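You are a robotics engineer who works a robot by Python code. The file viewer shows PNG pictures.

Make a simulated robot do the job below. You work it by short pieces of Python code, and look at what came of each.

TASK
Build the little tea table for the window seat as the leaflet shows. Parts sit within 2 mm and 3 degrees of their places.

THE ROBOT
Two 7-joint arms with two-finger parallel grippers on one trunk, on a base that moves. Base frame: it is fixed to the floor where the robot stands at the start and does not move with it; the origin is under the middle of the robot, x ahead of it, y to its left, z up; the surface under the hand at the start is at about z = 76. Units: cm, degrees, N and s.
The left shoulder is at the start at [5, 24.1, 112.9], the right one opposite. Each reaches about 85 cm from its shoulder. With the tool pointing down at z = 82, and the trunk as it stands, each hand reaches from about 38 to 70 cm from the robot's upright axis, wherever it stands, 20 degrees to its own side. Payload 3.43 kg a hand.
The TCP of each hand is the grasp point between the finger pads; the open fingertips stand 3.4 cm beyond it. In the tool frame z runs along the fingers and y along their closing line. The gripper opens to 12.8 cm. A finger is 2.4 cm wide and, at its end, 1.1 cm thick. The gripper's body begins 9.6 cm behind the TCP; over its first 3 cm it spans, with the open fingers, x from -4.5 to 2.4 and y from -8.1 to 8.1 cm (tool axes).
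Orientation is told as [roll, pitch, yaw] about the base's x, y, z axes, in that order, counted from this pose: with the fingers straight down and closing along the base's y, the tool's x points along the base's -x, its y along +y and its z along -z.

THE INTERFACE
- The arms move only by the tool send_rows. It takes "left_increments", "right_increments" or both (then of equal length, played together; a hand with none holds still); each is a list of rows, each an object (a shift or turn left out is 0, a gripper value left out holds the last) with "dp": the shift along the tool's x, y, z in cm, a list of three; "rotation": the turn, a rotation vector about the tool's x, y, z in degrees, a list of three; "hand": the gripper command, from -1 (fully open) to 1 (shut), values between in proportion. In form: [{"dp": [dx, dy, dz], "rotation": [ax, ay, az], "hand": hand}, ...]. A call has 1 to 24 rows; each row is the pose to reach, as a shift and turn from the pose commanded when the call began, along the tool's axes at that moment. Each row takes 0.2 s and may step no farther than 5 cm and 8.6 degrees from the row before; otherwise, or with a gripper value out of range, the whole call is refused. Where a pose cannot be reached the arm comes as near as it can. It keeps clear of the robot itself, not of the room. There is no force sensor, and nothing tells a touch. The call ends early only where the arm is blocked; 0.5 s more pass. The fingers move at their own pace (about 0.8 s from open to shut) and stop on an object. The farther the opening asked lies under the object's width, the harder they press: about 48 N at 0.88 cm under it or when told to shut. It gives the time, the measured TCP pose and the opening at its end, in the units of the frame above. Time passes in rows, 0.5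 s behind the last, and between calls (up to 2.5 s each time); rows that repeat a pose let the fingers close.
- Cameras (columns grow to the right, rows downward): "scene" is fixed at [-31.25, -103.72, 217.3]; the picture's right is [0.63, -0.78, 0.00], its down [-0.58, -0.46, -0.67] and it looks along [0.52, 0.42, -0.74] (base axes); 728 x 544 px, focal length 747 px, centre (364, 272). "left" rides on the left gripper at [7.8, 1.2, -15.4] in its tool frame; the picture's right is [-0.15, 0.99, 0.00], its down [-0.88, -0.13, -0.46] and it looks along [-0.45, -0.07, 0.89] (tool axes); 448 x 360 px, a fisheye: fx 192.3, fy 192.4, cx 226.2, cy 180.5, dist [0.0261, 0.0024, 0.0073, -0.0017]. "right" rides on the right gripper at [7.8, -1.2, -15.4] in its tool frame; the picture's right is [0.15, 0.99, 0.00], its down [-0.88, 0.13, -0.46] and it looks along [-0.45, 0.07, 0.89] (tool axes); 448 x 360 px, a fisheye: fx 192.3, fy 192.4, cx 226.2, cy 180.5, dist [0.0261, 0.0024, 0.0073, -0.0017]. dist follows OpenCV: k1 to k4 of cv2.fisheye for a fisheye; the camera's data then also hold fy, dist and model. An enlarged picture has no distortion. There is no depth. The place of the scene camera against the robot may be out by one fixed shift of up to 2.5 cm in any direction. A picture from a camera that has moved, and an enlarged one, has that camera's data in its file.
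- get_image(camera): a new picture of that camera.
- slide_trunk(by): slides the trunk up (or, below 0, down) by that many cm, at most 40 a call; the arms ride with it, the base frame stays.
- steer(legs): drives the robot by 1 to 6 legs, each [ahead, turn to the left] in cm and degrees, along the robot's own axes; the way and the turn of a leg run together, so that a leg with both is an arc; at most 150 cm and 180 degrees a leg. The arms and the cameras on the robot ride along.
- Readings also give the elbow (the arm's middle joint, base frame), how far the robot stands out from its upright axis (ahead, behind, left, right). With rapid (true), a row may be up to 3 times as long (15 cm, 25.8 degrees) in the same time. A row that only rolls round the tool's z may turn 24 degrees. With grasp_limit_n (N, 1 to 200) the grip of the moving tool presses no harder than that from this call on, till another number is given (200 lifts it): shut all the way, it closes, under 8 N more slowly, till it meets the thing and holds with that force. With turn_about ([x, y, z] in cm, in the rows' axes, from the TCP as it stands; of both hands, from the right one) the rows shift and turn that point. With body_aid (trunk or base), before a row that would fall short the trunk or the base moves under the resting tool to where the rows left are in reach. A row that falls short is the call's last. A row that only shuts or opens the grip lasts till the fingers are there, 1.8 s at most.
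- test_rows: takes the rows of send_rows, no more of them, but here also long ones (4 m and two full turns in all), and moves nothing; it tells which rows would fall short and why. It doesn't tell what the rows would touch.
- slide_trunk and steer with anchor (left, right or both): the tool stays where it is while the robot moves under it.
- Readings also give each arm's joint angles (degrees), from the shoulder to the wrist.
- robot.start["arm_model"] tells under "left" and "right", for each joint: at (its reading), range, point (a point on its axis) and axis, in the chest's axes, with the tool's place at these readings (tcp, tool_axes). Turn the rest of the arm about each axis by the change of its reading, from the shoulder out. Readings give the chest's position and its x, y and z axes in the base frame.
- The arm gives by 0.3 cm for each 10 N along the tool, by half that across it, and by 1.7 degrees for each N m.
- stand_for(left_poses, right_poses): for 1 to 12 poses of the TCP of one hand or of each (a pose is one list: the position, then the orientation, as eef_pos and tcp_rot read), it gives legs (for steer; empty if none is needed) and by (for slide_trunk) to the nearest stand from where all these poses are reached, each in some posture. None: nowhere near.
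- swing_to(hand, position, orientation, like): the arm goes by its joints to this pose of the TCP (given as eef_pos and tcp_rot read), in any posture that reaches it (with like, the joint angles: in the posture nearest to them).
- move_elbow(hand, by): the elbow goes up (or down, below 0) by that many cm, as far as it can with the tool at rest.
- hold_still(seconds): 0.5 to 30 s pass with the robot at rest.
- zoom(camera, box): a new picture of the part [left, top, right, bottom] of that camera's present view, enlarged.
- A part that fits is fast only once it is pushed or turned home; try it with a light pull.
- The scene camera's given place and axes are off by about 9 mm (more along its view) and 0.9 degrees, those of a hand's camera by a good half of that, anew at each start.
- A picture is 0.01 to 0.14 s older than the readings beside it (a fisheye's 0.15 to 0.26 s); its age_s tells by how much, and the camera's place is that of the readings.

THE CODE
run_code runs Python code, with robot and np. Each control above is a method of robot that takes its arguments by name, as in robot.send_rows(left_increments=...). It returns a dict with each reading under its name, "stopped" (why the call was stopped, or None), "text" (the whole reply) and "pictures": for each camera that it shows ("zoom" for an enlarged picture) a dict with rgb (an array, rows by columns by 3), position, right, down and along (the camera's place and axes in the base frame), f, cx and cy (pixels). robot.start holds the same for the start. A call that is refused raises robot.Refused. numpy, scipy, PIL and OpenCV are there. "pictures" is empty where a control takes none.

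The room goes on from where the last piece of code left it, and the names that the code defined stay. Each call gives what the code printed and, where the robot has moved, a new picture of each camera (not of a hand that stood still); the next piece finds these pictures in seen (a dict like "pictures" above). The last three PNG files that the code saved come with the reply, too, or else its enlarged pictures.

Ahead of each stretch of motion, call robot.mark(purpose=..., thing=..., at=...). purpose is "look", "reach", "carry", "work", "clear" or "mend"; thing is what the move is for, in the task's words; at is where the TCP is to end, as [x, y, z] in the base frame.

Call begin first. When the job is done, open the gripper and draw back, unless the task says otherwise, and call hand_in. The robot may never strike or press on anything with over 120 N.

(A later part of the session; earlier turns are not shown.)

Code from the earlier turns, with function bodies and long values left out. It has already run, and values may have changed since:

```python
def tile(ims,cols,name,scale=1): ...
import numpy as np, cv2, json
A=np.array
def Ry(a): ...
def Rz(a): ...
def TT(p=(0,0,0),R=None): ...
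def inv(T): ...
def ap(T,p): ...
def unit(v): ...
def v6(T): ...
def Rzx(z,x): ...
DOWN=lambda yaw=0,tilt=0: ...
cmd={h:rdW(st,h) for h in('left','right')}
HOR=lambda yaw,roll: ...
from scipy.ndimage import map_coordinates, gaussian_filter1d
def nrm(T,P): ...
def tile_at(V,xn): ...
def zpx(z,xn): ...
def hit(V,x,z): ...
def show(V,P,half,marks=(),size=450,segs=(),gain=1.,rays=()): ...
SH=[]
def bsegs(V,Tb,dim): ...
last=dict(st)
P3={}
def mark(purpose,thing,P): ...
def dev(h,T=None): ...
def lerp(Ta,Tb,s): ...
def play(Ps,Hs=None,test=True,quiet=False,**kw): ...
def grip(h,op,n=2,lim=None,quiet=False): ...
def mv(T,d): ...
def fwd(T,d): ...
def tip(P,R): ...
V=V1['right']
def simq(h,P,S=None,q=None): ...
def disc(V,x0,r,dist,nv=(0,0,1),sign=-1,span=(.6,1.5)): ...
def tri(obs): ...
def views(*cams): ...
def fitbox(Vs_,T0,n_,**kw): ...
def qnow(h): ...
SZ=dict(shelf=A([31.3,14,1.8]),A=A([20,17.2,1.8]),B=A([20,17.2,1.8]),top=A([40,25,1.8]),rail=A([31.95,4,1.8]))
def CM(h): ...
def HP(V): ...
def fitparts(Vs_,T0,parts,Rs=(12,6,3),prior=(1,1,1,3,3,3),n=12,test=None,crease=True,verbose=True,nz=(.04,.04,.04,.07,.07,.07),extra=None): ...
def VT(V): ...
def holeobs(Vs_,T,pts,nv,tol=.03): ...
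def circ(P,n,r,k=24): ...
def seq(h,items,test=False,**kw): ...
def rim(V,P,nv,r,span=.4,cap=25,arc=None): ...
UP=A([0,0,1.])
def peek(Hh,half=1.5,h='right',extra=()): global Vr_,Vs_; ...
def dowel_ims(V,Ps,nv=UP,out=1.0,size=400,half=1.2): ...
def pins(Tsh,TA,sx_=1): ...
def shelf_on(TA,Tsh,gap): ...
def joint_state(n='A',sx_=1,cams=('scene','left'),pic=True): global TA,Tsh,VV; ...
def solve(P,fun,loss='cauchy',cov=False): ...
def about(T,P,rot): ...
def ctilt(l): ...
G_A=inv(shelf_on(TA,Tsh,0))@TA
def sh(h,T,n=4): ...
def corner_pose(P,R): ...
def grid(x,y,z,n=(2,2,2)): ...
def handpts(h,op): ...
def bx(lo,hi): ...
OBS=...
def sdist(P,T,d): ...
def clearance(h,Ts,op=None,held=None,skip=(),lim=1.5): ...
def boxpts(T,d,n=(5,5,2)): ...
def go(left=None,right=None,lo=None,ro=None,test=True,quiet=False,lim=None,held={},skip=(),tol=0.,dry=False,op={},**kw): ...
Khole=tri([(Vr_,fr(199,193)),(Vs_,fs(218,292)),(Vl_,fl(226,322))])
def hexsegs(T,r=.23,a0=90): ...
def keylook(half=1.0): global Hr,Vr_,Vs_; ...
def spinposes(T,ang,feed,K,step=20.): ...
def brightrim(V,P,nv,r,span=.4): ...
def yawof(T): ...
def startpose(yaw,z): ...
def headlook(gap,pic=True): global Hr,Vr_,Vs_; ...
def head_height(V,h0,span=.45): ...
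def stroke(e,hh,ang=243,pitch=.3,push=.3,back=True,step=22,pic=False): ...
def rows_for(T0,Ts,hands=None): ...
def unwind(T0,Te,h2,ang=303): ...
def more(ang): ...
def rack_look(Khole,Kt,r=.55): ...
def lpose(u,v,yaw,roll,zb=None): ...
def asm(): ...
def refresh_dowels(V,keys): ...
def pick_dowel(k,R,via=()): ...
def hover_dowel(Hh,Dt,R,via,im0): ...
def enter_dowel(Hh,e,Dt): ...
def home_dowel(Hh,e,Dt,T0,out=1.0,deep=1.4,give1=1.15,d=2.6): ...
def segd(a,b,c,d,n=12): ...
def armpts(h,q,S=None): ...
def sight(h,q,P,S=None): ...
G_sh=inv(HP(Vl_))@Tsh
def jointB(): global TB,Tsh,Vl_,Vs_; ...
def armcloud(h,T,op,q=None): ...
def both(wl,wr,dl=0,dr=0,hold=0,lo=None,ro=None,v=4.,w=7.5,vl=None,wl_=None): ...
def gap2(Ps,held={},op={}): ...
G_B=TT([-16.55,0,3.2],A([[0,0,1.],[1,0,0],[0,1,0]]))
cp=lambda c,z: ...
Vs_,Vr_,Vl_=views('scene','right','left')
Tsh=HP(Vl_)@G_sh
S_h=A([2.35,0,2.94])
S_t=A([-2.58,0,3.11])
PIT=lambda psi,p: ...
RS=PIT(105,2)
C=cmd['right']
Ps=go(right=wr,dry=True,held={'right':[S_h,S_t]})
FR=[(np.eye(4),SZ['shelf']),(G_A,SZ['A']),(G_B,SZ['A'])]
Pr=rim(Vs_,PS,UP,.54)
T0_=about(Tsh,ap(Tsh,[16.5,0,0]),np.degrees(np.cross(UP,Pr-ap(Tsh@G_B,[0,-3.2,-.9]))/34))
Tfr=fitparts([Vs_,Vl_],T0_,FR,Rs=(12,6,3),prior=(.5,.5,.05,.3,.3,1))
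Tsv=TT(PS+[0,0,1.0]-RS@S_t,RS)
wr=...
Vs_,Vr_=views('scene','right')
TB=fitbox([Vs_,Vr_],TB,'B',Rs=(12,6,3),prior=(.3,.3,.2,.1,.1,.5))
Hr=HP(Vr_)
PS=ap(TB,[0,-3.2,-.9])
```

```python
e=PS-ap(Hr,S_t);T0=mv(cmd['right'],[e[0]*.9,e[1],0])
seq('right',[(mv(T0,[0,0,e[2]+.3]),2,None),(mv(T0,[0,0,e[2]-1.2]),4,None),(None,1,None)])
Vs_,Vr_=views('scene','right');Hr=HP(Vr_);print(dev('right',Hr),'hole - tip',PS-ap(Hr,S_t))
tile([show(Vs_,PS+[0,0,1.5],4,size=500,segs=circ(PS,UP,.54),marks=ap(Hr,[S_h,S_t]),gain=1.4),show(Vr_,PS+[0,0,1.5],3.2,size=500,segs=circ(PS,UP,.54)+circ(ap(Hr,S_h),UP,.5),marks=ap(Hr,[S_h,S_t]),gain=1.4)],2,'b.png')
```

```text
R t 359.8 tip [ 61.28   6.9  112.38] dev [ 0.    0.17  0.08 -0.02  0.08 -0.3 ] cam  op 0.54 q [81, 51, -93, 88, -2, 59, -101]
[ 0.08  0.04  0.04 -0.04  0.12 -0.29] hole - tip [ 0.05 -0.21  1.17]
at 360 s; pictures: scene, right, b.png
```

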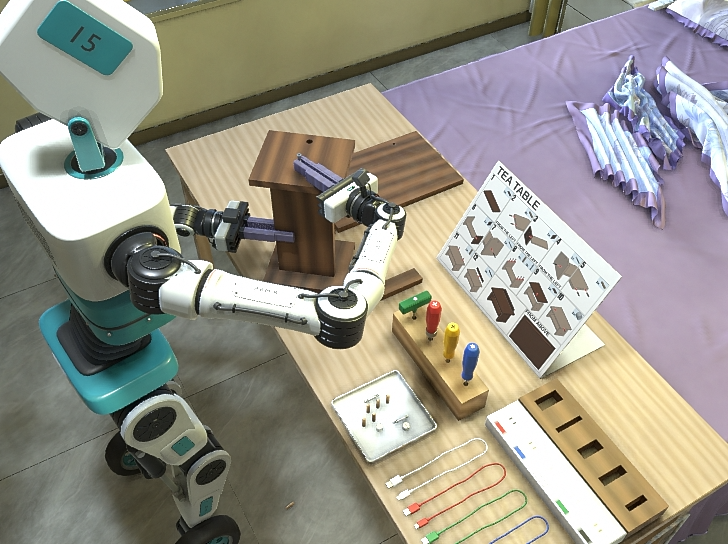

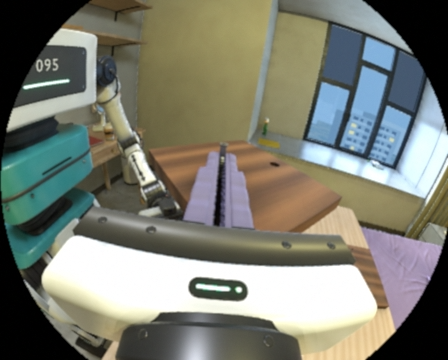

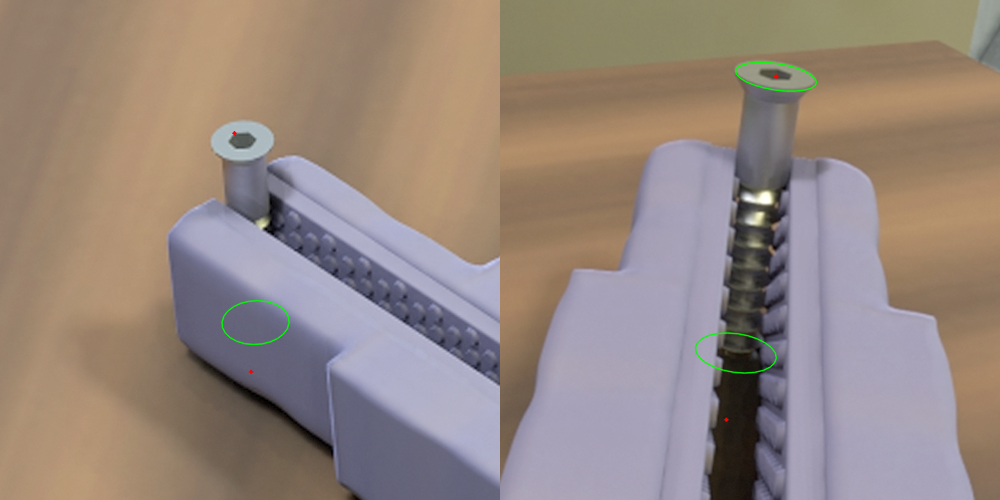

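```python
C=cmd['right'];Tk=tip((74.25,-22.5,86.2),DOWN(-90))
mark('clear','screw',fwd(C,-4));grip('right',2.4,n=1,quiet=True)
wr=[(mv(fwd(C,-3),[0,0,1]),2),mv(fwd(C,-7),[0,0,4]),tip((68,-14,110),PIT(95,55)),mv(Tk,[0,0,12]),(mv(Tk,[0,0,5]),2.5)]
mark('reach','hex key',Tk)
go(right=wr,ro=[(.35,9.6)],hold=2,skip=[('finger','B')])
Vs_,Vr_=views('scene','right');Hr=HP(Vr_)
Kb=TT((74.25,-22.5,88.5));KD=A([7.6,2.2,2.2])
tile([show(Vs_,PS+[0,0,1.5],3,size=500,segs=circ(PS,UP,.54)+circ(PS+[0,0,3.05],UP,.5),gain=1.4),show(Vr_,Kb[:3,3],6,size=600,segs=bsegs(Vr_,Kb,KD)),show(Vs_,Kb[:3,3],6,size=600,segs=bsegs(Vs_,Kb,KD))],3,'b.png')
```

```text
R t 365.4 tip [ 74.25 -22.5   91.2 ] dev [-0.07  0.08 -0.   -0.    0.1   0.1 ] cam  op 9.58 q [104, 42, -123, 71, -71, 72, -59]
at 365 s; pictures: scene, right, b.png
```

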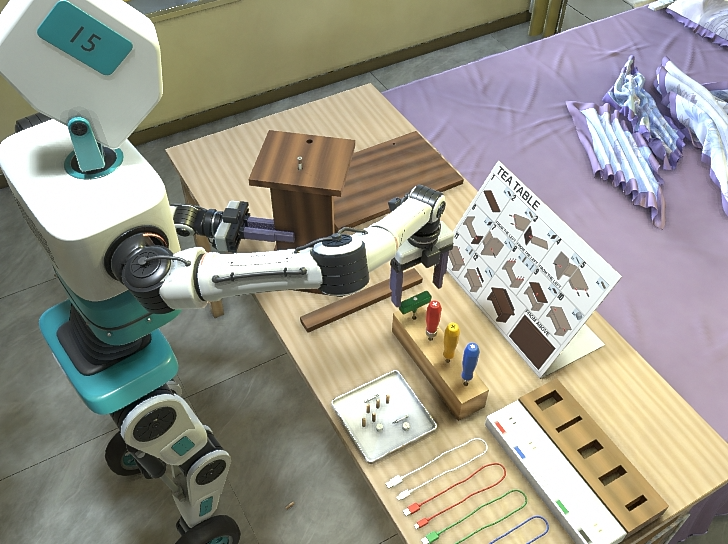

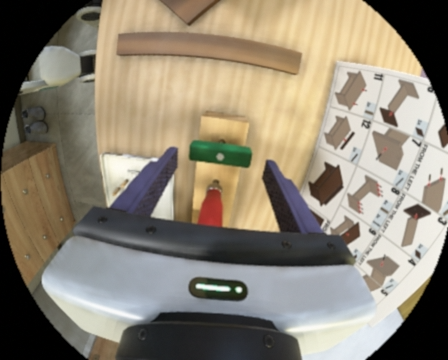

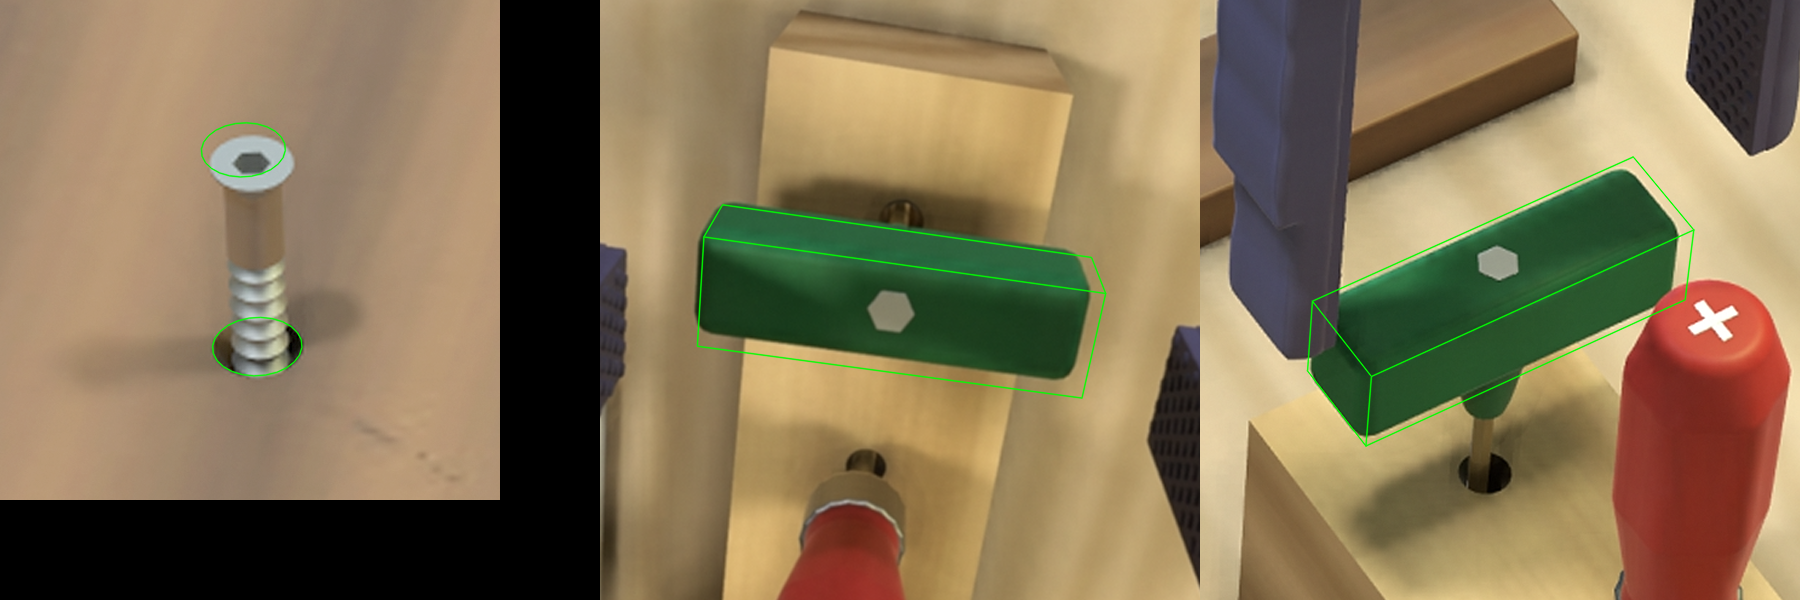

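```python
Kc=tri([(Vr_,SH[1](291,311)),(Vs_,SH[2](298,263))]);print(Kc)
Ksh=tri([(Vr_,SH[1](301,216)),(Vs_,SH[2](280,474))]);print(Ksh)
print(hit(Vr_,SH[1](291,311),89.6),hit(Vs_,SH[2](298,263),89.6),hit(Vr_,SH[1](301,216),82.97),hit(Vs_,SH[2](280,474),82.97),rim(Vr_,Khole,UP,.55),rim(Vs_,Khole,UP,.55))
print(hit(Vr_,SH[1](100,325),89.4),hit(Vr_,SH[1](460,377),89.4))
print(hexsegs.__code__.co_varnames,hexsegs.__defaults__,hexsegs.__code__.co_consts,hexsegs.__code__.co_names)
```

```text
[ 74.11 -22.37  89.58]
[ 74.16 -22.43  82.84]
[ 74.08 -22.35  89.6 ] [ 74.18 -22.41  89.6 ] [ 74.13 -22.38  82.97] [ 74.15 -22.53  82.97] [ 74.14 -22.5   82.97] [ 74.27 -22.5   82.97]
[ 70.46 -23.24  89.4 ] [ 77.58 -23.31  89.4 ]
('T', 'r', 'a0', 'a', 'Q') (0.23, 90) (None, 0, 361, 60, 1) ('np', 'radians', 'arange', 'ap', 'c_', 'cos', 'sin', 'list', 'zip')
at 365 s; pictures: none, as the robot has not moved
```

```python
open('lib.py','a').write('''
def socket_angle(V,P,r=.23):
    T=VT(V);z=tile_at(V,nrm(T,P));g=cv2.GaussianBlur(z['rgb'].astype(np.float32).mean(2),(0,0),.5);out=[]
    for a0 in range(0,60,2):
        def f(off):
            an=np.radians(a0+off+np.arange(0,360,60));px=zpx(z,nrm(T,P+.94*r*np.c_[np.cos(an),np.sin(an),np.zeros(6)]));return map_coordinates(g,[px[:,1],px[:,0]],order=1).mean()
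        out.append(f(30)-f(0))
    c=np.sum(A(out)*np.exp(6j*np.radians(np.arange(0,60,2))));return np.degrees(np.angle(c))/6%60,abs(c)/15
''');src=open('lib.py').read();exec(src[src.rindex('def socket_angle'):])
Ph=brightrim(Vs_,PS+[0,0,2.85],UP,.5,.4);phi,sc=socket_angle(Vs_,Ph);print(Ph,phi,sc,head_height(Vs_,2.9))
yw=(phi-90-23)%-60+23;print('yaw',yw)
im0=show(Vs_,Ph,.8,size=400,segs=hexsegs(TT(Ph,DOWN(yw)))+circ(Ph,UP,.5))
Rk=Rzx([.006,-.013,-1],DOWN(-90.3)[:,0]);Tk=TT(Kc-[0,0,.02],Rk);d_=dev('right',Hr);Tk=mv(Tk,[-.6*d_[0],-.6*d_[1],0])
seq('right',[(Tk,5,None),(None,1,0),(None,1,None)])
Vs_,Vr_=views('scene','right');Hr=HP(Vr_)
tile([im0,show(Vr_,Kc,5,size=500,marks=[ap(Hr,[0,0,0]),ap(Hr,[0,0,6.6])]),show(Vs_,Kc-[0,0,3],6,size=500,marks=[ap(Hr,[0,0,0]),ap(Hr,[0,0,6.6])])],3,'b.png')
```

```text
[ 61.6    6.33 113.87] 35.58484476145347 14.664712901821161 (np.float64(2.8505008153979645), np.float32(0.954421))
yaw 5.584844761453468
R t 367.9 tip [ 74.14 -22.44  86.16] dev [ 0.01  0.01 -0.06 -0.26  0.05  0.  ] cam  op 7.51 q [98, 40, -124, 70, -74, 66, -58]
at 368 s; pictures: scene, right, b.png
```

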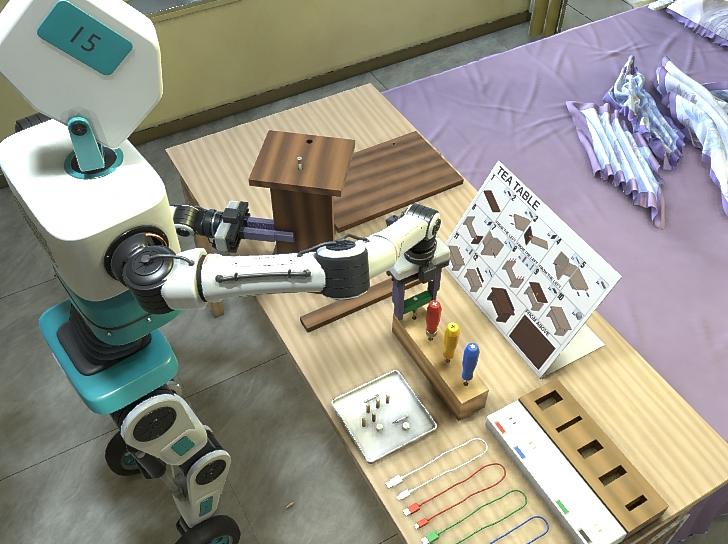

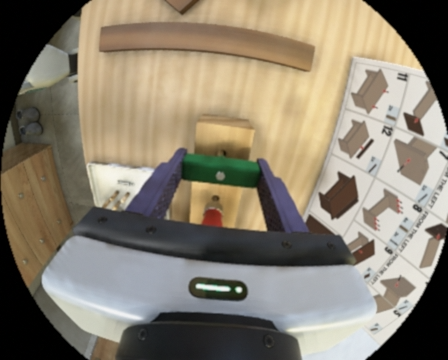

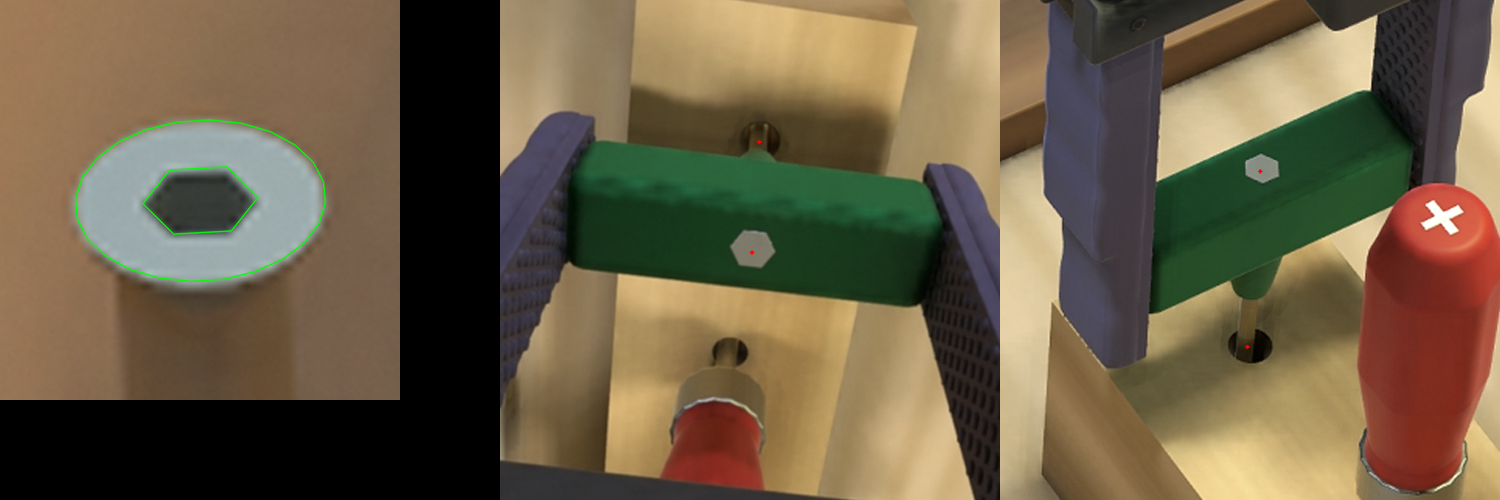

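```python
TKin=Tk.copy();OBS.pop('tkey');Kt=A([.04,0,12.88])
RK=DOWN(3);Th=TT(A([PS[0]+.03,PS[1]+.05,PS[2]+3.0+.7])-RK@Kt,RK);C=cmd['right']
mark('carry','hex key',Th)
go(right=[(fwd(C,-8),2.2),fwd(C,-12),TT((69,-13,123),DOWN(-55)),mv(Th,[1,-3,2.5]),(Th,1.3)],held={'right':[Kt]},skip=[('held','rack')],hold=3,v=4.3,w=8)
Vs_,Vr_=views('scene','right');Hr=HP(Vr_);Pk=ap(Hr,Kt)
tile([show(Vr_,Pk-[0,0,.3],1.2,size=600,segs=hexsegs(Hr@TT(Kt)),marks=[Pk]),show(Vs_,Pk-[0,0,.3],1.2,size=600,segs=hexsegs(Hr@TT(Kt)),marks=[Pk])],2,'b.png')
```

```text
R t 374.3 tip [ 61.59   6.42 124.2 ] dev [ 0.06  0.06  0.01  0.    0.   -0.  ] cam  op 7.51 q [130, 7, -100, 58, -54, 106, -121]
at 374 s; pictures: scene, right, b.png
```

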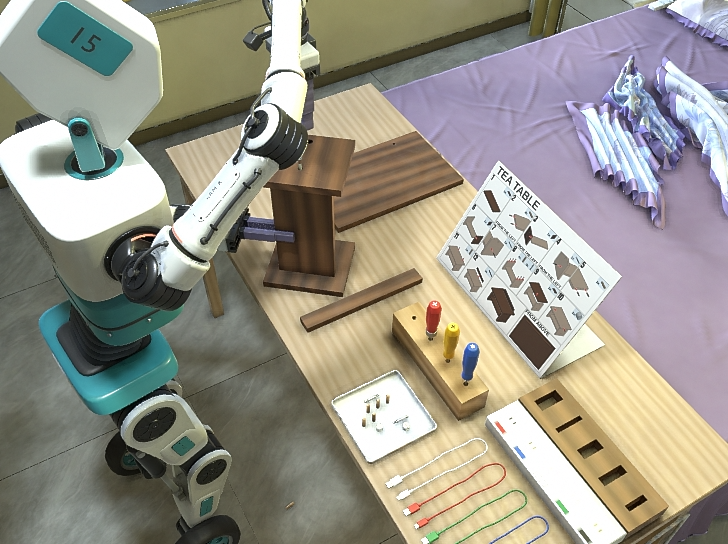

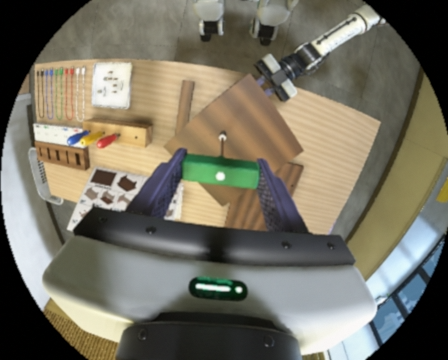

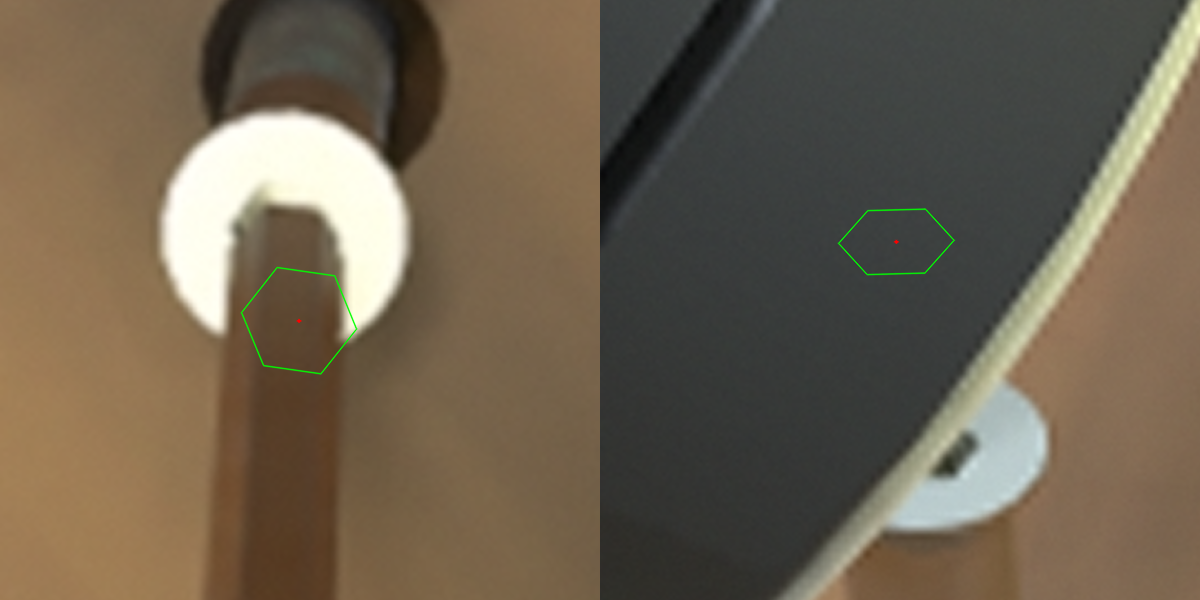

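```python
def intool(V,x,z):
    C=CM(V['cam']);d=C[:3,:3]@[*x,1];return C[:3,3]+d*(z-C[2,3])/d[2]
Kt=intool(Vr_,SH[0](289,256),12.9);print(Kt)
ims=[show(Vr_,ap(Hr,[0,0,0]),1.2,size=400,marks=[ap(Hr,[0,0,0])])]
Ktop=intool(Vr_,disc(Vr_,nrm(VT(Vr_),ap(Hr,[0,0,0])),.42,17.2,sign=1),0.);print(Ktop)
open('lib.py','a').write('''
def intool(V,x,z):
    C=CM(V['cam']);d=C[:3,:3]@[*x,1];return C[:3,3]+d*(z-C[2,3])/d[2]
def bit(T=None): return (cmd['right'] if T is None else T)@GK
def spinK(T,ang,feed,step=22.):
    n=int(np.ceil(abs(ang)/step))+1;sp=np.minimum(1,np.minimum(np.arange(n)+.5,n-.5-np.arange(n))/1.0);s=np.cumsum(sp)/sp.sum()
    return [T@GK@TT([0,0,feed*x],Rz(ang*x))@inv(GK) for x in s]
def fwdK(T,d): return mv(T,d*bit(T)[:3,2])
def headK(hh,r=.5,pic=False):
    global Vr_,Hr
    Vr_,=views('right');Hr=HP(Vr_);B=bit(Hr);P=A([B[0,3],B[1,3],PS[2]+hh]);c=brightrim(Vr_,P,UP,r,.4);e=c-B[:3,3]
    print('  head from bit',e,round(float(brightrim.sc),2),'at',c[:2])
    if pic:IMS.append(show(Vr_,c,1.,size=300,segs=hexsegs(B)+circ(c,UP,r)))
    return e
def strokeK(e,hh,ang=303,pitch=.3,push=.3,sink=.22):
    T0=mv(cmd['right'],[e[0],e[1],0]);dz=bit(T0)[2,3]-(PS[2]+hh);T1=fwdK(T0,dz+sink+push)
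    P=[T0,fwdK(T0,dz*.7),fwdK(T0,dz+.15),T1]+spinK(T1,ang,pitch*ang/360)
    play({'right':P+[P[-1]]},rapid=True,quiet=True)
    Vs,Vr=views('scene','right');H=HP(Vr);h2,sc=head_height(Vs,max(hh-pitch*ang/360,0));dv=dev('right',H)
    print('t',last['time_s'],'head',round(h2,2),'score',round(float(sc),2),'bit over face',round(bit(H)[2,3]-PS[2],2),'dev',dv,'left',dev('left')[3:],'q7',round(qnow('right')[6]))
    IMS.append(show(Vs,PS+[0,0,1.3],2,size=300,segs=circ(PS,UP,.54)+circ(PS+[0,0,h2],UP,.5)))
    return bit(H)[2,3]-PS[2]+sink,dv
def unwindK(h2,ang=303):
    Te=cmd['right'];up_=fwdK(Te,bit(Te)[2,3]-(PS[2]+h2+.45));P=spinK(up_,-ang,0,23)
    play({'right':[lerp(Te,up_,.6),up_]+P+[P[-1]]*2},rapid=True,quiet=True)
IMS=[]
''');src=open('lib.py').read();exec(src[src.rindex('def intool'):])
GK=TT(Kt,Rzx(Kt-Ktop,[1,0,0]));print(v6(GK))
e=headK(3.0,pic=True);tile(ims+IMS,2,'b.png')
```

```text
[ 0.28 -0.07 12.9 ]
[ 0.1  -0.29  0.  ]
[ 0.28 -0.07 12.9  -0.96  0.82 -0.01]
  head from bit [ 0.09  0.01 -0.73] 0.86 at [61.41  6.38]
at 374 s; pictures: b.png
```

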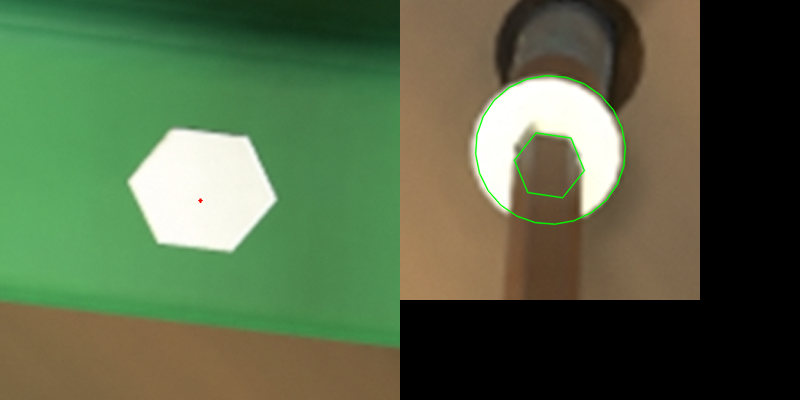

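```python
Vr_,=views('right');Hr=HP(Vr_);show(Vr_,ap(Hr,[0,0,0]),1.2,size=400);Ktop=intool(Vr_,SH[0](202,190),0.);GK=TT(Kt,Rzx(Kt-Ktop,[1,0,0]));print(Ktop,v6(GK))
IMS.clear();e=headK(3.0);e[1]-=.02
B=bit();Tn=TT(B[:3,3]+[e[0],e[1],-.25],DOWN(3))@inv(GK);mark('work','screw',mv(Tn,[0,0,-3.6]))
seq('right',[(Tn,2,None),(None,1,None)],quiet=True)
e=headK(3.0,pic=True)
h2,dv=strokeK(e,3.0,283);tile(IMS,2,'b.png')
```

```text
[0.07 0.   0.  ] [ 0.28 -0.07 12.9   0.33  0.96  0.  ]
  head from bit [ 0.09  0.01 -0.73] 0.86 at [61.41  6.38]
  head from bit [-0.06  0.1  -0.47] 0.87 at [61.41  6.4 ]
t 379.4 head 2.65 score 0.79 bit over face 2.37 dev [ 0.19 -0.07  0.12  0.21  0.07  0.37] left [-0.56 -0.94  0.06] q7 150
at 379 s; pictures: scene, right, b.png
```

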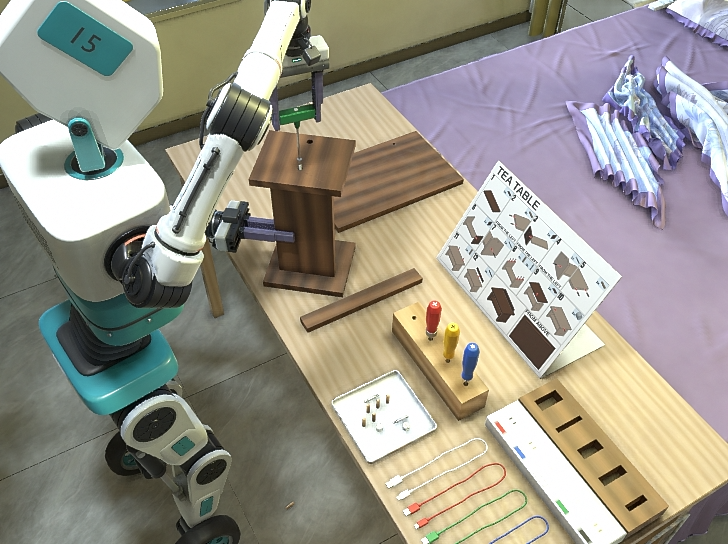

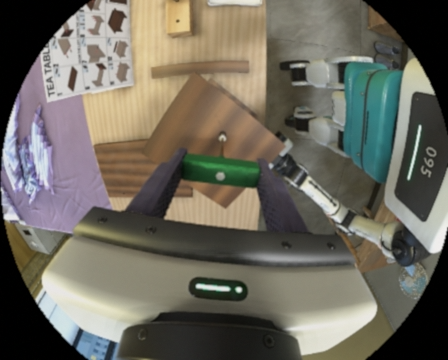

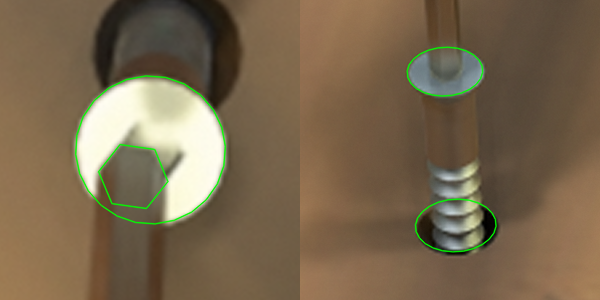

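```python
IMS.clear();hh=2.63
for k in range(5):
    unwindK(hh);e=headK(hh)
    assert abs(e[0])<.35 and abs(e[1])<.35 and brightrim.sc>.5
    h2,dv=strokeK(e,hh);hs=head_height(views('scene')[0],hh-.25)[0]
    if abs(hs-(hh-.25))>.13 or abs(dv[5])>2.4:print('check');break
    hh=.5*hs+.5*(hh-.25)
print(hh);tile(IMS,5,'b.png')
```

```text
head from bit [-0.03  0.02 -0.52] 0.87 at [61.49  6.36]
t 387.9 head 2.36 score 0.81 bit over face 2.11 dev [ 0.12 -0.09  0.25  0.15 -0.2   0.18] left [-0.56 -0.94 -0.34] q7 149
  head from bit [ 0.14 -0.12 -0.44] 0.85 at [61.48  6.38]
t 396.0 head 2.39 score 0.64 bit over face 2.43 dev [-0.01 -0.2   0.84 -0.11 -0.4  -0.04] left [-0.56 -0.94  0.16] q7 150
check
2.3696274576597696
at 396 s; pictures: scene, b.png
```

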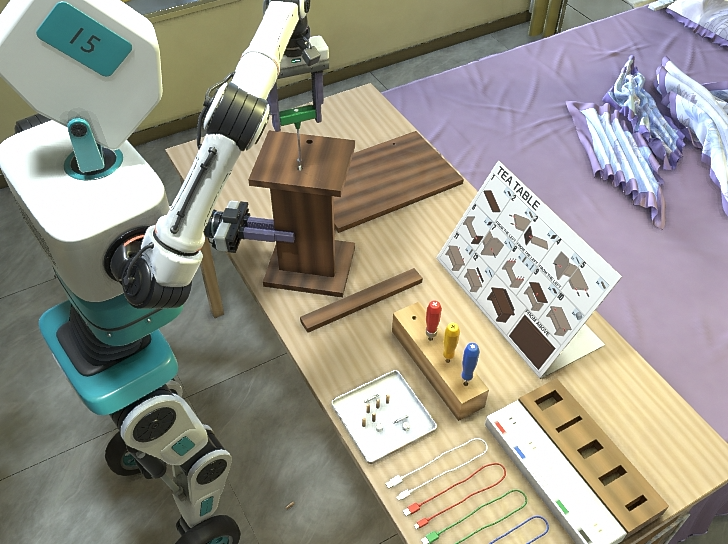

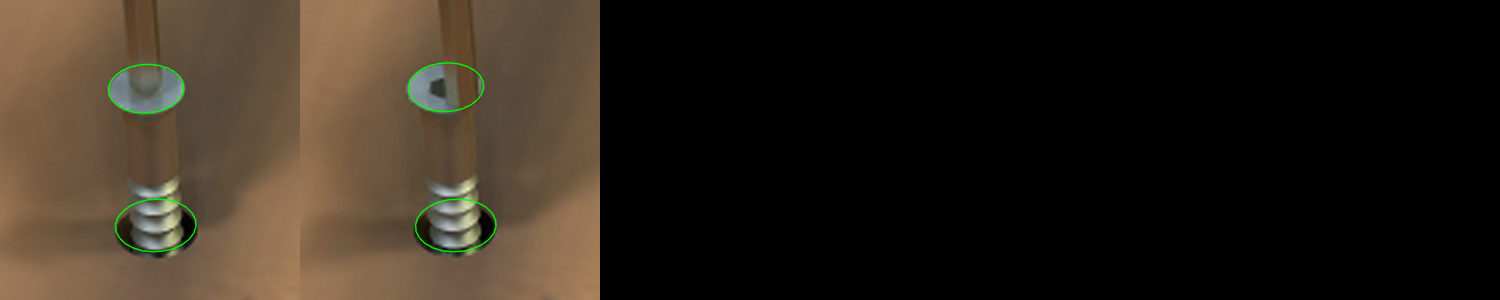

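```python
open('lib.py','a').write('''
def seatK(e,hh,push=.25,sink=.26,r=.5):
    for k in range(3):
        T0=mv(cmd['right'],[e[0],e[1],0]);dz=bit(T0)[2,3]-(PS[2]+hh);T1=fwdK(T0,dz+sink+push)
        play({'right':([fwdK(T0,.1),fwdK(T0,dz+.05),T1] if k==0 else [fwdK(T0,dz-.08),T1])},quiet=True,test=False)
        V,=views('right');z=bit(HP(V))[2,3]-PS[2]-hh
        if z<-.12:return True
        print('  not seated',round(z,2));e=headK(hh,r,pic=True)
    return False
def turnK(hh,ang=303,pitch=.3):
    P=spinK(cmd['right'],ang,pitch*ang/360);play({'right':P+[P[-1]]},rapid=True,quiet=True)
    Vs,Vr=views('scene','right');H=HP(Vr);h2,sc=head_height(Vs,max(hh-pitch*ang/360,0));dv=dev('right',H)
    print('t',last['time_s'],'head',round(h2,2),'score',round(float(sc),2),'bit over face',round(bit(H)[2,3]-PS[2],2),'dev',dv,'left',dev('left')[3:],'q7',round(qnow('right')[6]))
    IMS.append(show(Vs,PS+[0,0,1.3],2,size=300,segs=circ(PS,UP,.54)+circ(PS+[0,0,h2],UP,.5)))
    return h2,dv
''');src=open('lib.py').read();exec(src[src.rindex('def seatK'):])
def cycles(n):
    global hh
    IMS.clear()
    for k in range(n):
        unwindK(hh);e=headK(hh);print('  cmd bit',bit()[:2,3],'would be',bit()[:2,3]+e[:2])
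        assert abs(e[0])<.35 and abs(e[1])<.35 and brightrim.sc>.5
        if not seatK(e*.7,hh):break
        hs,dv=turnK(hh)
        if abs(hs-(hh-.25))>.13 or abs(dv[5])>2.4:print('check');break
        hh=.5*hs+.5*(hh-.25)
    print(hh);tile(IMS,5,'b.png')
cycles(3)
```

```text
head from bit [-0.02  0.16 -0.58] 0.86 at [61.44  6.49]
  cmd bit [61.45  6.32] would be [61.43  6.48]
t 404.2 head 2.13 score 0.81 bit over face 1.8 dev [ 0.09 -0.06  0.2   0.22 -0.12  0.39] left [-0.49 -0.87 -0.14] q7 150
  head from bit [ 0.03  0.04 -0.6 ] 0.86 at [61.44  6.39]
  cmd bit [61.44  6.43] would be [61.46  6.47]
t 412.3 head 1.88 score 0.82 bit over face 1.61 dev [ 0.05 -0.09  0.24  0.27  0.01  0.76] left [-0.5  -0.87 -0.14] q7 149
  head from bit [-0.08  0.02 -0.54] 0.87 at [61.5   6.37]
  cmd bit [61.46  6.46] would be [61.38  6.48]
t 420.6 head 1.61 score 0.82 bit over face 1.37 dev [ 0.04 -0.04  0.25  0.02 -0.38  1.2 ] left [-0.49 -0.87 -0.14] q7 149
1.6200201169260275
at 421 s; pictures: scene, right, b.png
```

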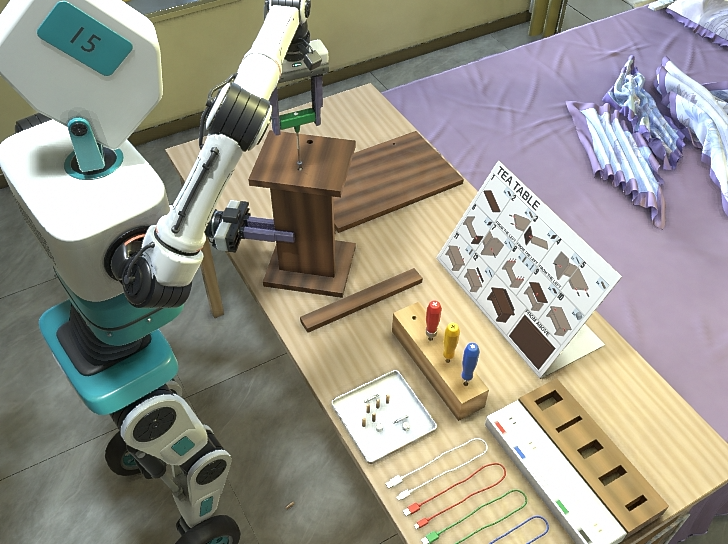

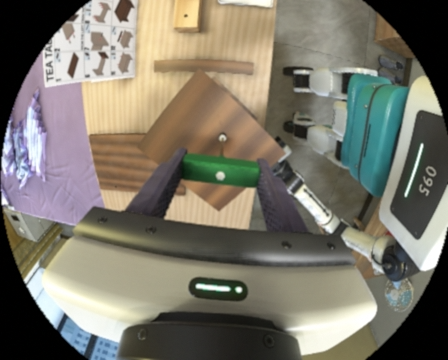

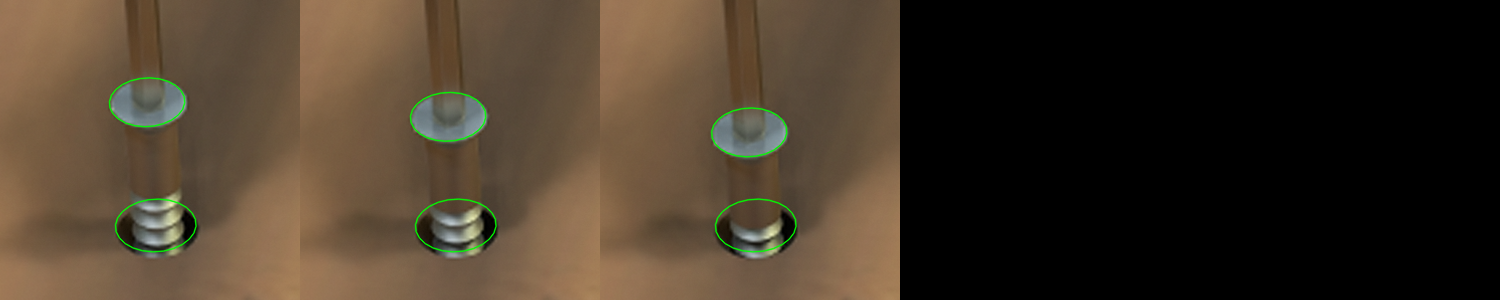

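```python
cycles(5)
```

```text
head from bit [-0.06 -0.05 -0.62] 0.87 at [61.48  6.39]
  cmd bit [61.4   6.47] would be [61.34  6.42]
t 428.7 head 1.34 score 0.83 bit over face 1.08 dev [-0.02 -0.04  0.23 -0.05 -0.44  1.2 ] left [-0.49 -0.87 -0.24] q7 149
  head from bit [ 0.06  0.09 -0.61] 0.85 at [61.34  6.46]
  cmd bit [61.36  6.44] would be [61.42  6.53]
t 437.2 head 1.1 score 0.83 bit over face 0.91 dev [-0.03 -0.08  0.32  0.08 -0.08  1.23] left [-0.56 -0.94 -0.44] q7 150
  head from bit [ 0.   -0.03 -0.6 ] 0.86 at [61.44  6.38]
  cmd bit [61.4  6.5] would be [61.41  6.48]
t 445.5 head 0.83 score 0.84 bit over face 0.78 dev [-0.08 -0.05  0.44  0.16 -0.25  1.53] left [-0.55 -0.95 -0.63] q7 148
  head from bit [-0.08 -0.03 -0.48] 0.86 at [61.5   6.28]
  cmd bit [61.41  6.48] would be [61.33  6.45]
  not seated 0.13
  head from bit [ 0.07 -0.08 -0.13] 0.86 at [61.55  6.35]
  not seated 0.08
  head from bit [ 0.02 -0.08 -0.08] 0.86 at [61.45  6.38]
  not seated 0.02
  head from bit [-0.04  0.13 -0.02] 0.85 at [61.5   6.43]
0.8410795234752192
at 452 s; pictures: scene, right, b.png
```

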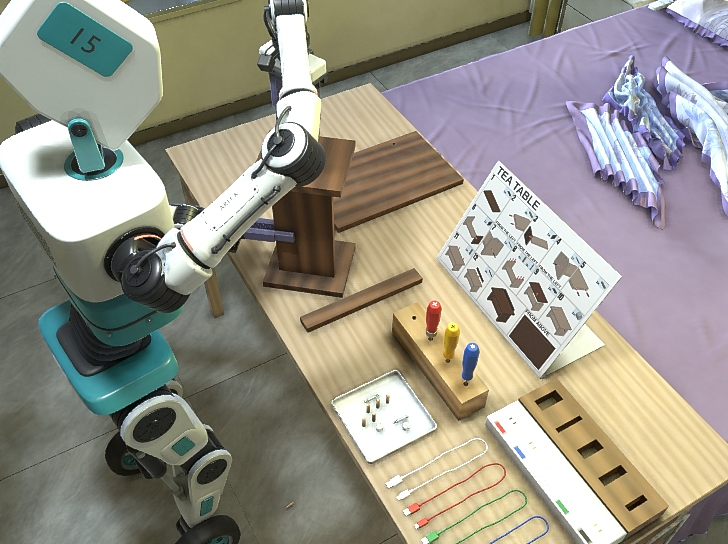

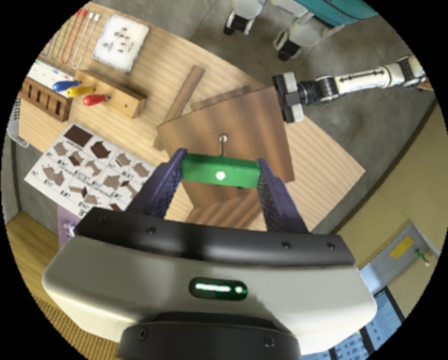

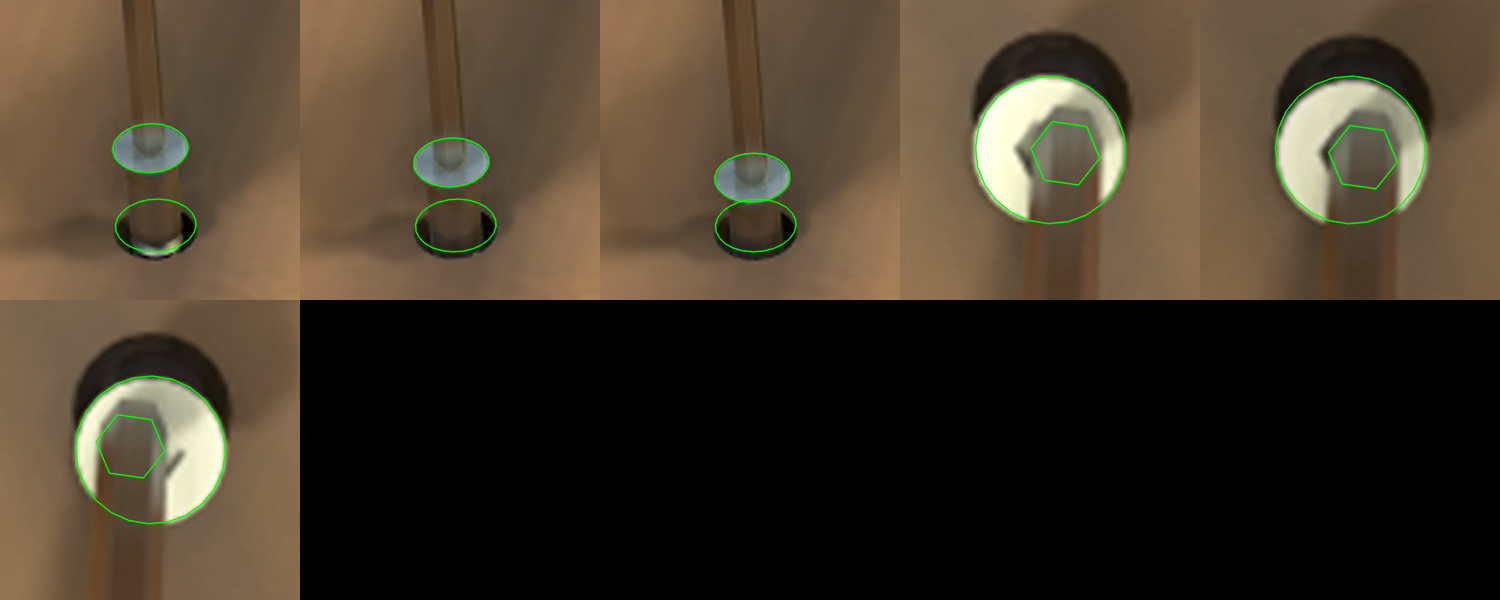

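```python
open('lib.py','a').write('''
def refit_bit(V,r=.23):
    """the hex bit's tip in the tool, from its outline in the hand camera"""
    global GK,Kt
    H=HP(V);B=bit(H);T=VT(V);z=tile_at(V,nrm(T,B[:3,3]));g=cv2.GaussianBlur(z['rgb'].astype(np.float32).mean(2),(0,0),.5)
    f=lambda Q:(lambda px:map_coordinates(g,[px[...,1],px[...,0]],order=1))(zpx(z,nrm(T,ap(B,Q))))
    k=np.arange(-.25,.251,.01);ap_=r*.866
    sx=[np.mean([f(A([d+ap_+.03,y,0]))-f(A([d+ap_-.03,y,0])) for y in(-.05,0,.05)]) for d in k];dx=k[np.argmax(sx)]
    sy=[np.mean([abs(f(A([dx,d+s*(r+.03),-h]))-f(A([dx,d+s*(r-.03),-h]))) for s in(1,-1) for h in np.linspace(.2,2.5,10)]) for d in k];dy=k[np.argmax(sy)]
    Kt=ap(GK,[dx,dy,0]);GK=TT(Kt,Rzx(Kt-Ktop,[1,0,0]));return A([dx,dy,max(sx)])
''');src=open('lib.py').read();exec(src[src.rindex('def refit_bit'):])
mark('mend','screw',cmd['right'])
T=fwdK(cmd['right'],bit()[2,3]-(PS[2]+hh+.07+.25));seq('right',[(T,2,None),(None,2,None)],quiet=True)
IMS.clear();V,=views('right');print(refit_bit(V),Kt);e=headK(hh+.07,pic=True)
tile([show(Vr_,bit(Hr)[:3,3],1.,size=600,segs=hexsegs(bit(Hr))),show(Vr_,bit(Hr)[:3,3],1.,size=600),show(Vr_,ap(Hr,[0,0,0]),5,size=600,marks=[ap(Hr,Ktop)])],3,'b.png');print(bit()[:3,2])
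```

```text
Traceback (most recent call last):
  File "code142", line 14, in <module>
    IMS.clear();V,=views('right');print(refit_bit(V),Kt);e=headK(hh+.07,pic=True)
                                        ~~~~~~~~~^^^
RuntimeError: input and output rank must be > 0
at 453 s; pictures: scene, right
```

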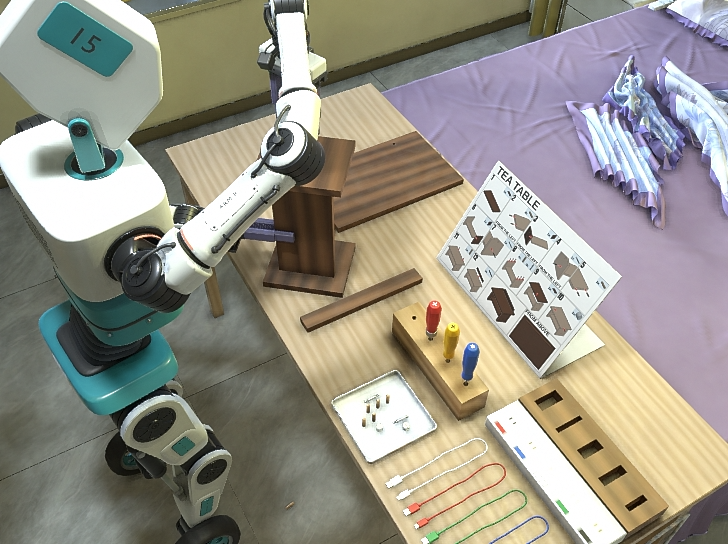

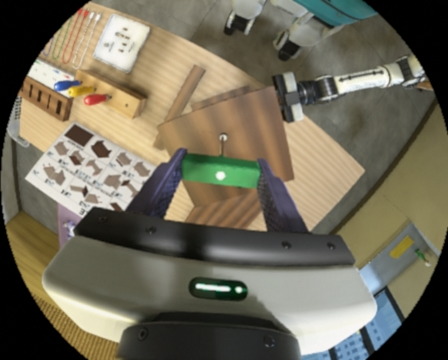

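```python
src=open('lib.py').read().replace("(zpx(z,nrm(T,ap(B,Q))))","(zpx(z,nrm(T,ap(B,[Q]))))");open('lib.py','w').write(src);exec(src[src.rindex('def refit_bit'):])
IMS.clear();V,=views('right');print(refit_bit(V),Kt);e=headK(hh+.07,pic=True)
tile([show(Vr_,bit(Hr)[:3,3],1.,size=600,segs=hexsegs(bit(Hr))),show(Vr_,bit(Hr)[:3,3],1.,size=600),show(Vr_,ap(Hr,[0,0,0]),5,size=600,marks=[ap(Hr,Ktop)])],3,'b.png');print(bit()[:3,2])
```

```text
[ 0.11  0.02 86.96] [ 0.39 -0.05 12.9 ]
  head from bit [ 0.02  0.14 -0.38] 0.85 at [61.4   6.34]
[-0.01 -0.   -1.  ]
at 453 s; pictures: b.png
```

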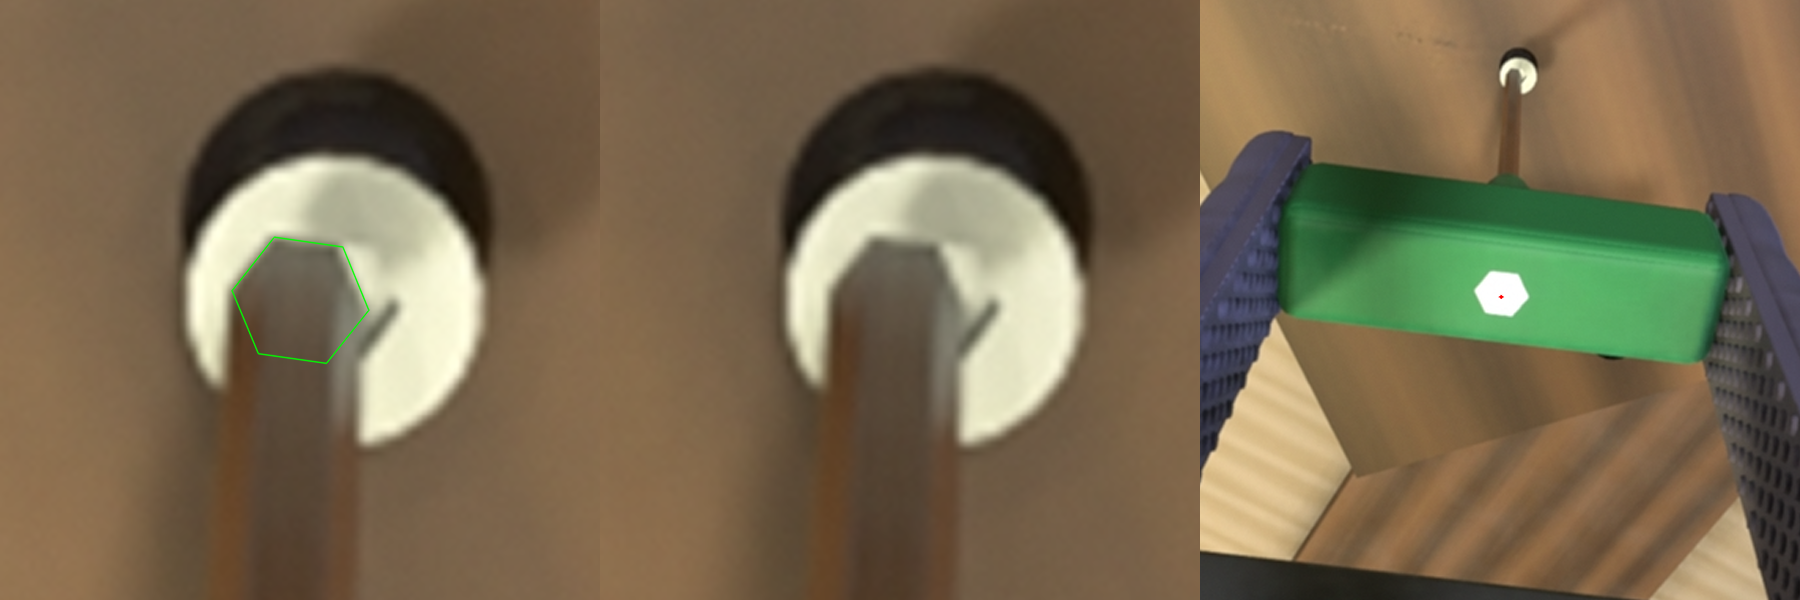

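```python
B=bit();Tn=TT(B[:3,3]+[e[0]*.8,e[1]*.8,0],DOWN(27))@inv(GK);mark('work','screw',mv(Tn,[0,0,-1.3]))
seq('right',[(Tn,2,None),(None,1,None)],quiet=True)
IMS.clear();e=headK(hh+.07,pic=True)
if seatK(e*.7,hh+.07):
    hs,dv=turnK(hh,307);hh=.5*hs+.5*(hh-.25)
tile(IMS,4,'b.png')
```

```text
head from bit [ 0.05 -0.07 -0.42] 0.87 at [61.45  6.36]
t 457.9 head 0.54 score 0.84 bit over face 0.44 dev [ 0.03  0.    0.29  0.11 -0.08  1.44] left [-0.5  -0.86 -0.84] q7 150
at 458 s; pictures: scene, right, b.png
```

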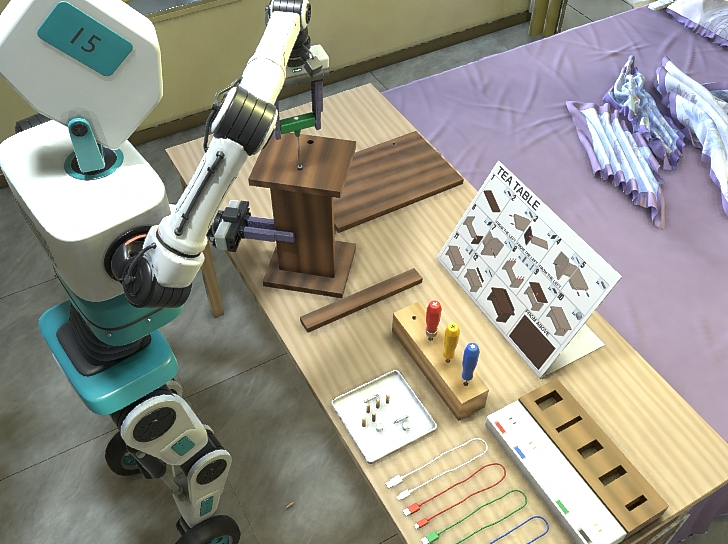

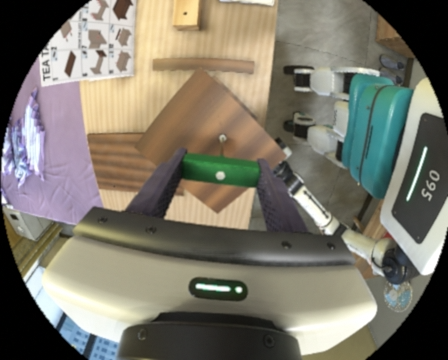

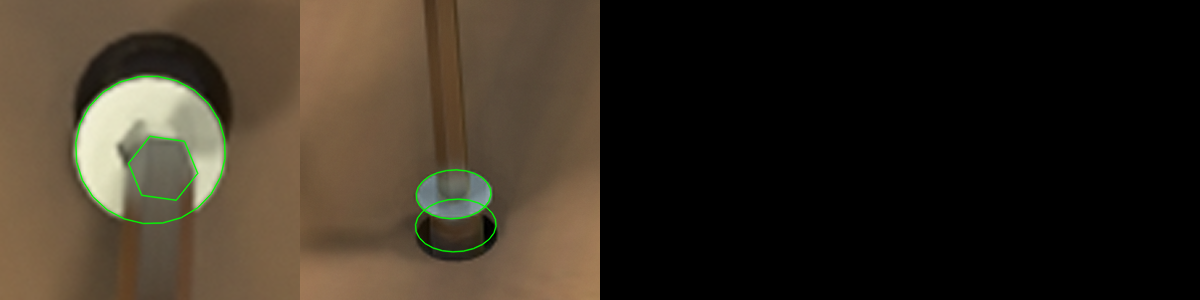

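```python
Vs_,=views('scene');PS=rim(Vs_,PS,UP,.54,arc=70);hh=head_height(Vs_,.68)[0];print(PS,hh)
def cycles(n,ang=307):
    global hh,PS
    IMS.clear()
    for k in range(n):
        unwindK(hh,307);V,=views('right');print('  bit',refit_bit(V));e=headK(hh,pic=True)
        assert abs(e[0])<.35 and abs(e[1])<.35 and brightrim.sc>.5
        if not seatK(e*.7,hh):break
        hs,dv=turnK(hh,ang);h1=hh-(ang-7)/1200
        if abs(hs-h1)>.13 or abs(dv[5])>2.6:print('check');break
        hh=.3*hs+.7*h1
    print(hh);tile(IMS,5,'b.png')
cycles(2)
```

```text
[ 61.46   6.22 111.02] 0.6800006794069162
  bit [ 0.02  0.   80.46]
  head from bit [-0.    0.14 -0.57] 0.85 at [61.43  6.39]
t 466.4 head 0.42 score 0.84 bit over face 0.2 dev [ 0.08 -0.14  0.29 -0.09 -0.01  1.41] left [-0.5  -0.86 -0.84] q7 148
  bit [ 0.01  0.   69.34]
  head from bit [ 0.1   0.06 -0.43] 0.85 at [61.5   6.35]
t 475.0 head 0.18 score 0.84 bit over face -0.06 dev [ 0.03 -0.08  0.28 -0.21  0.01  1.63] left [-0.5  -0.86 -0.94] q7 150
0.1790490270700334
at 475 s; pictures: scene, right, b.png
```

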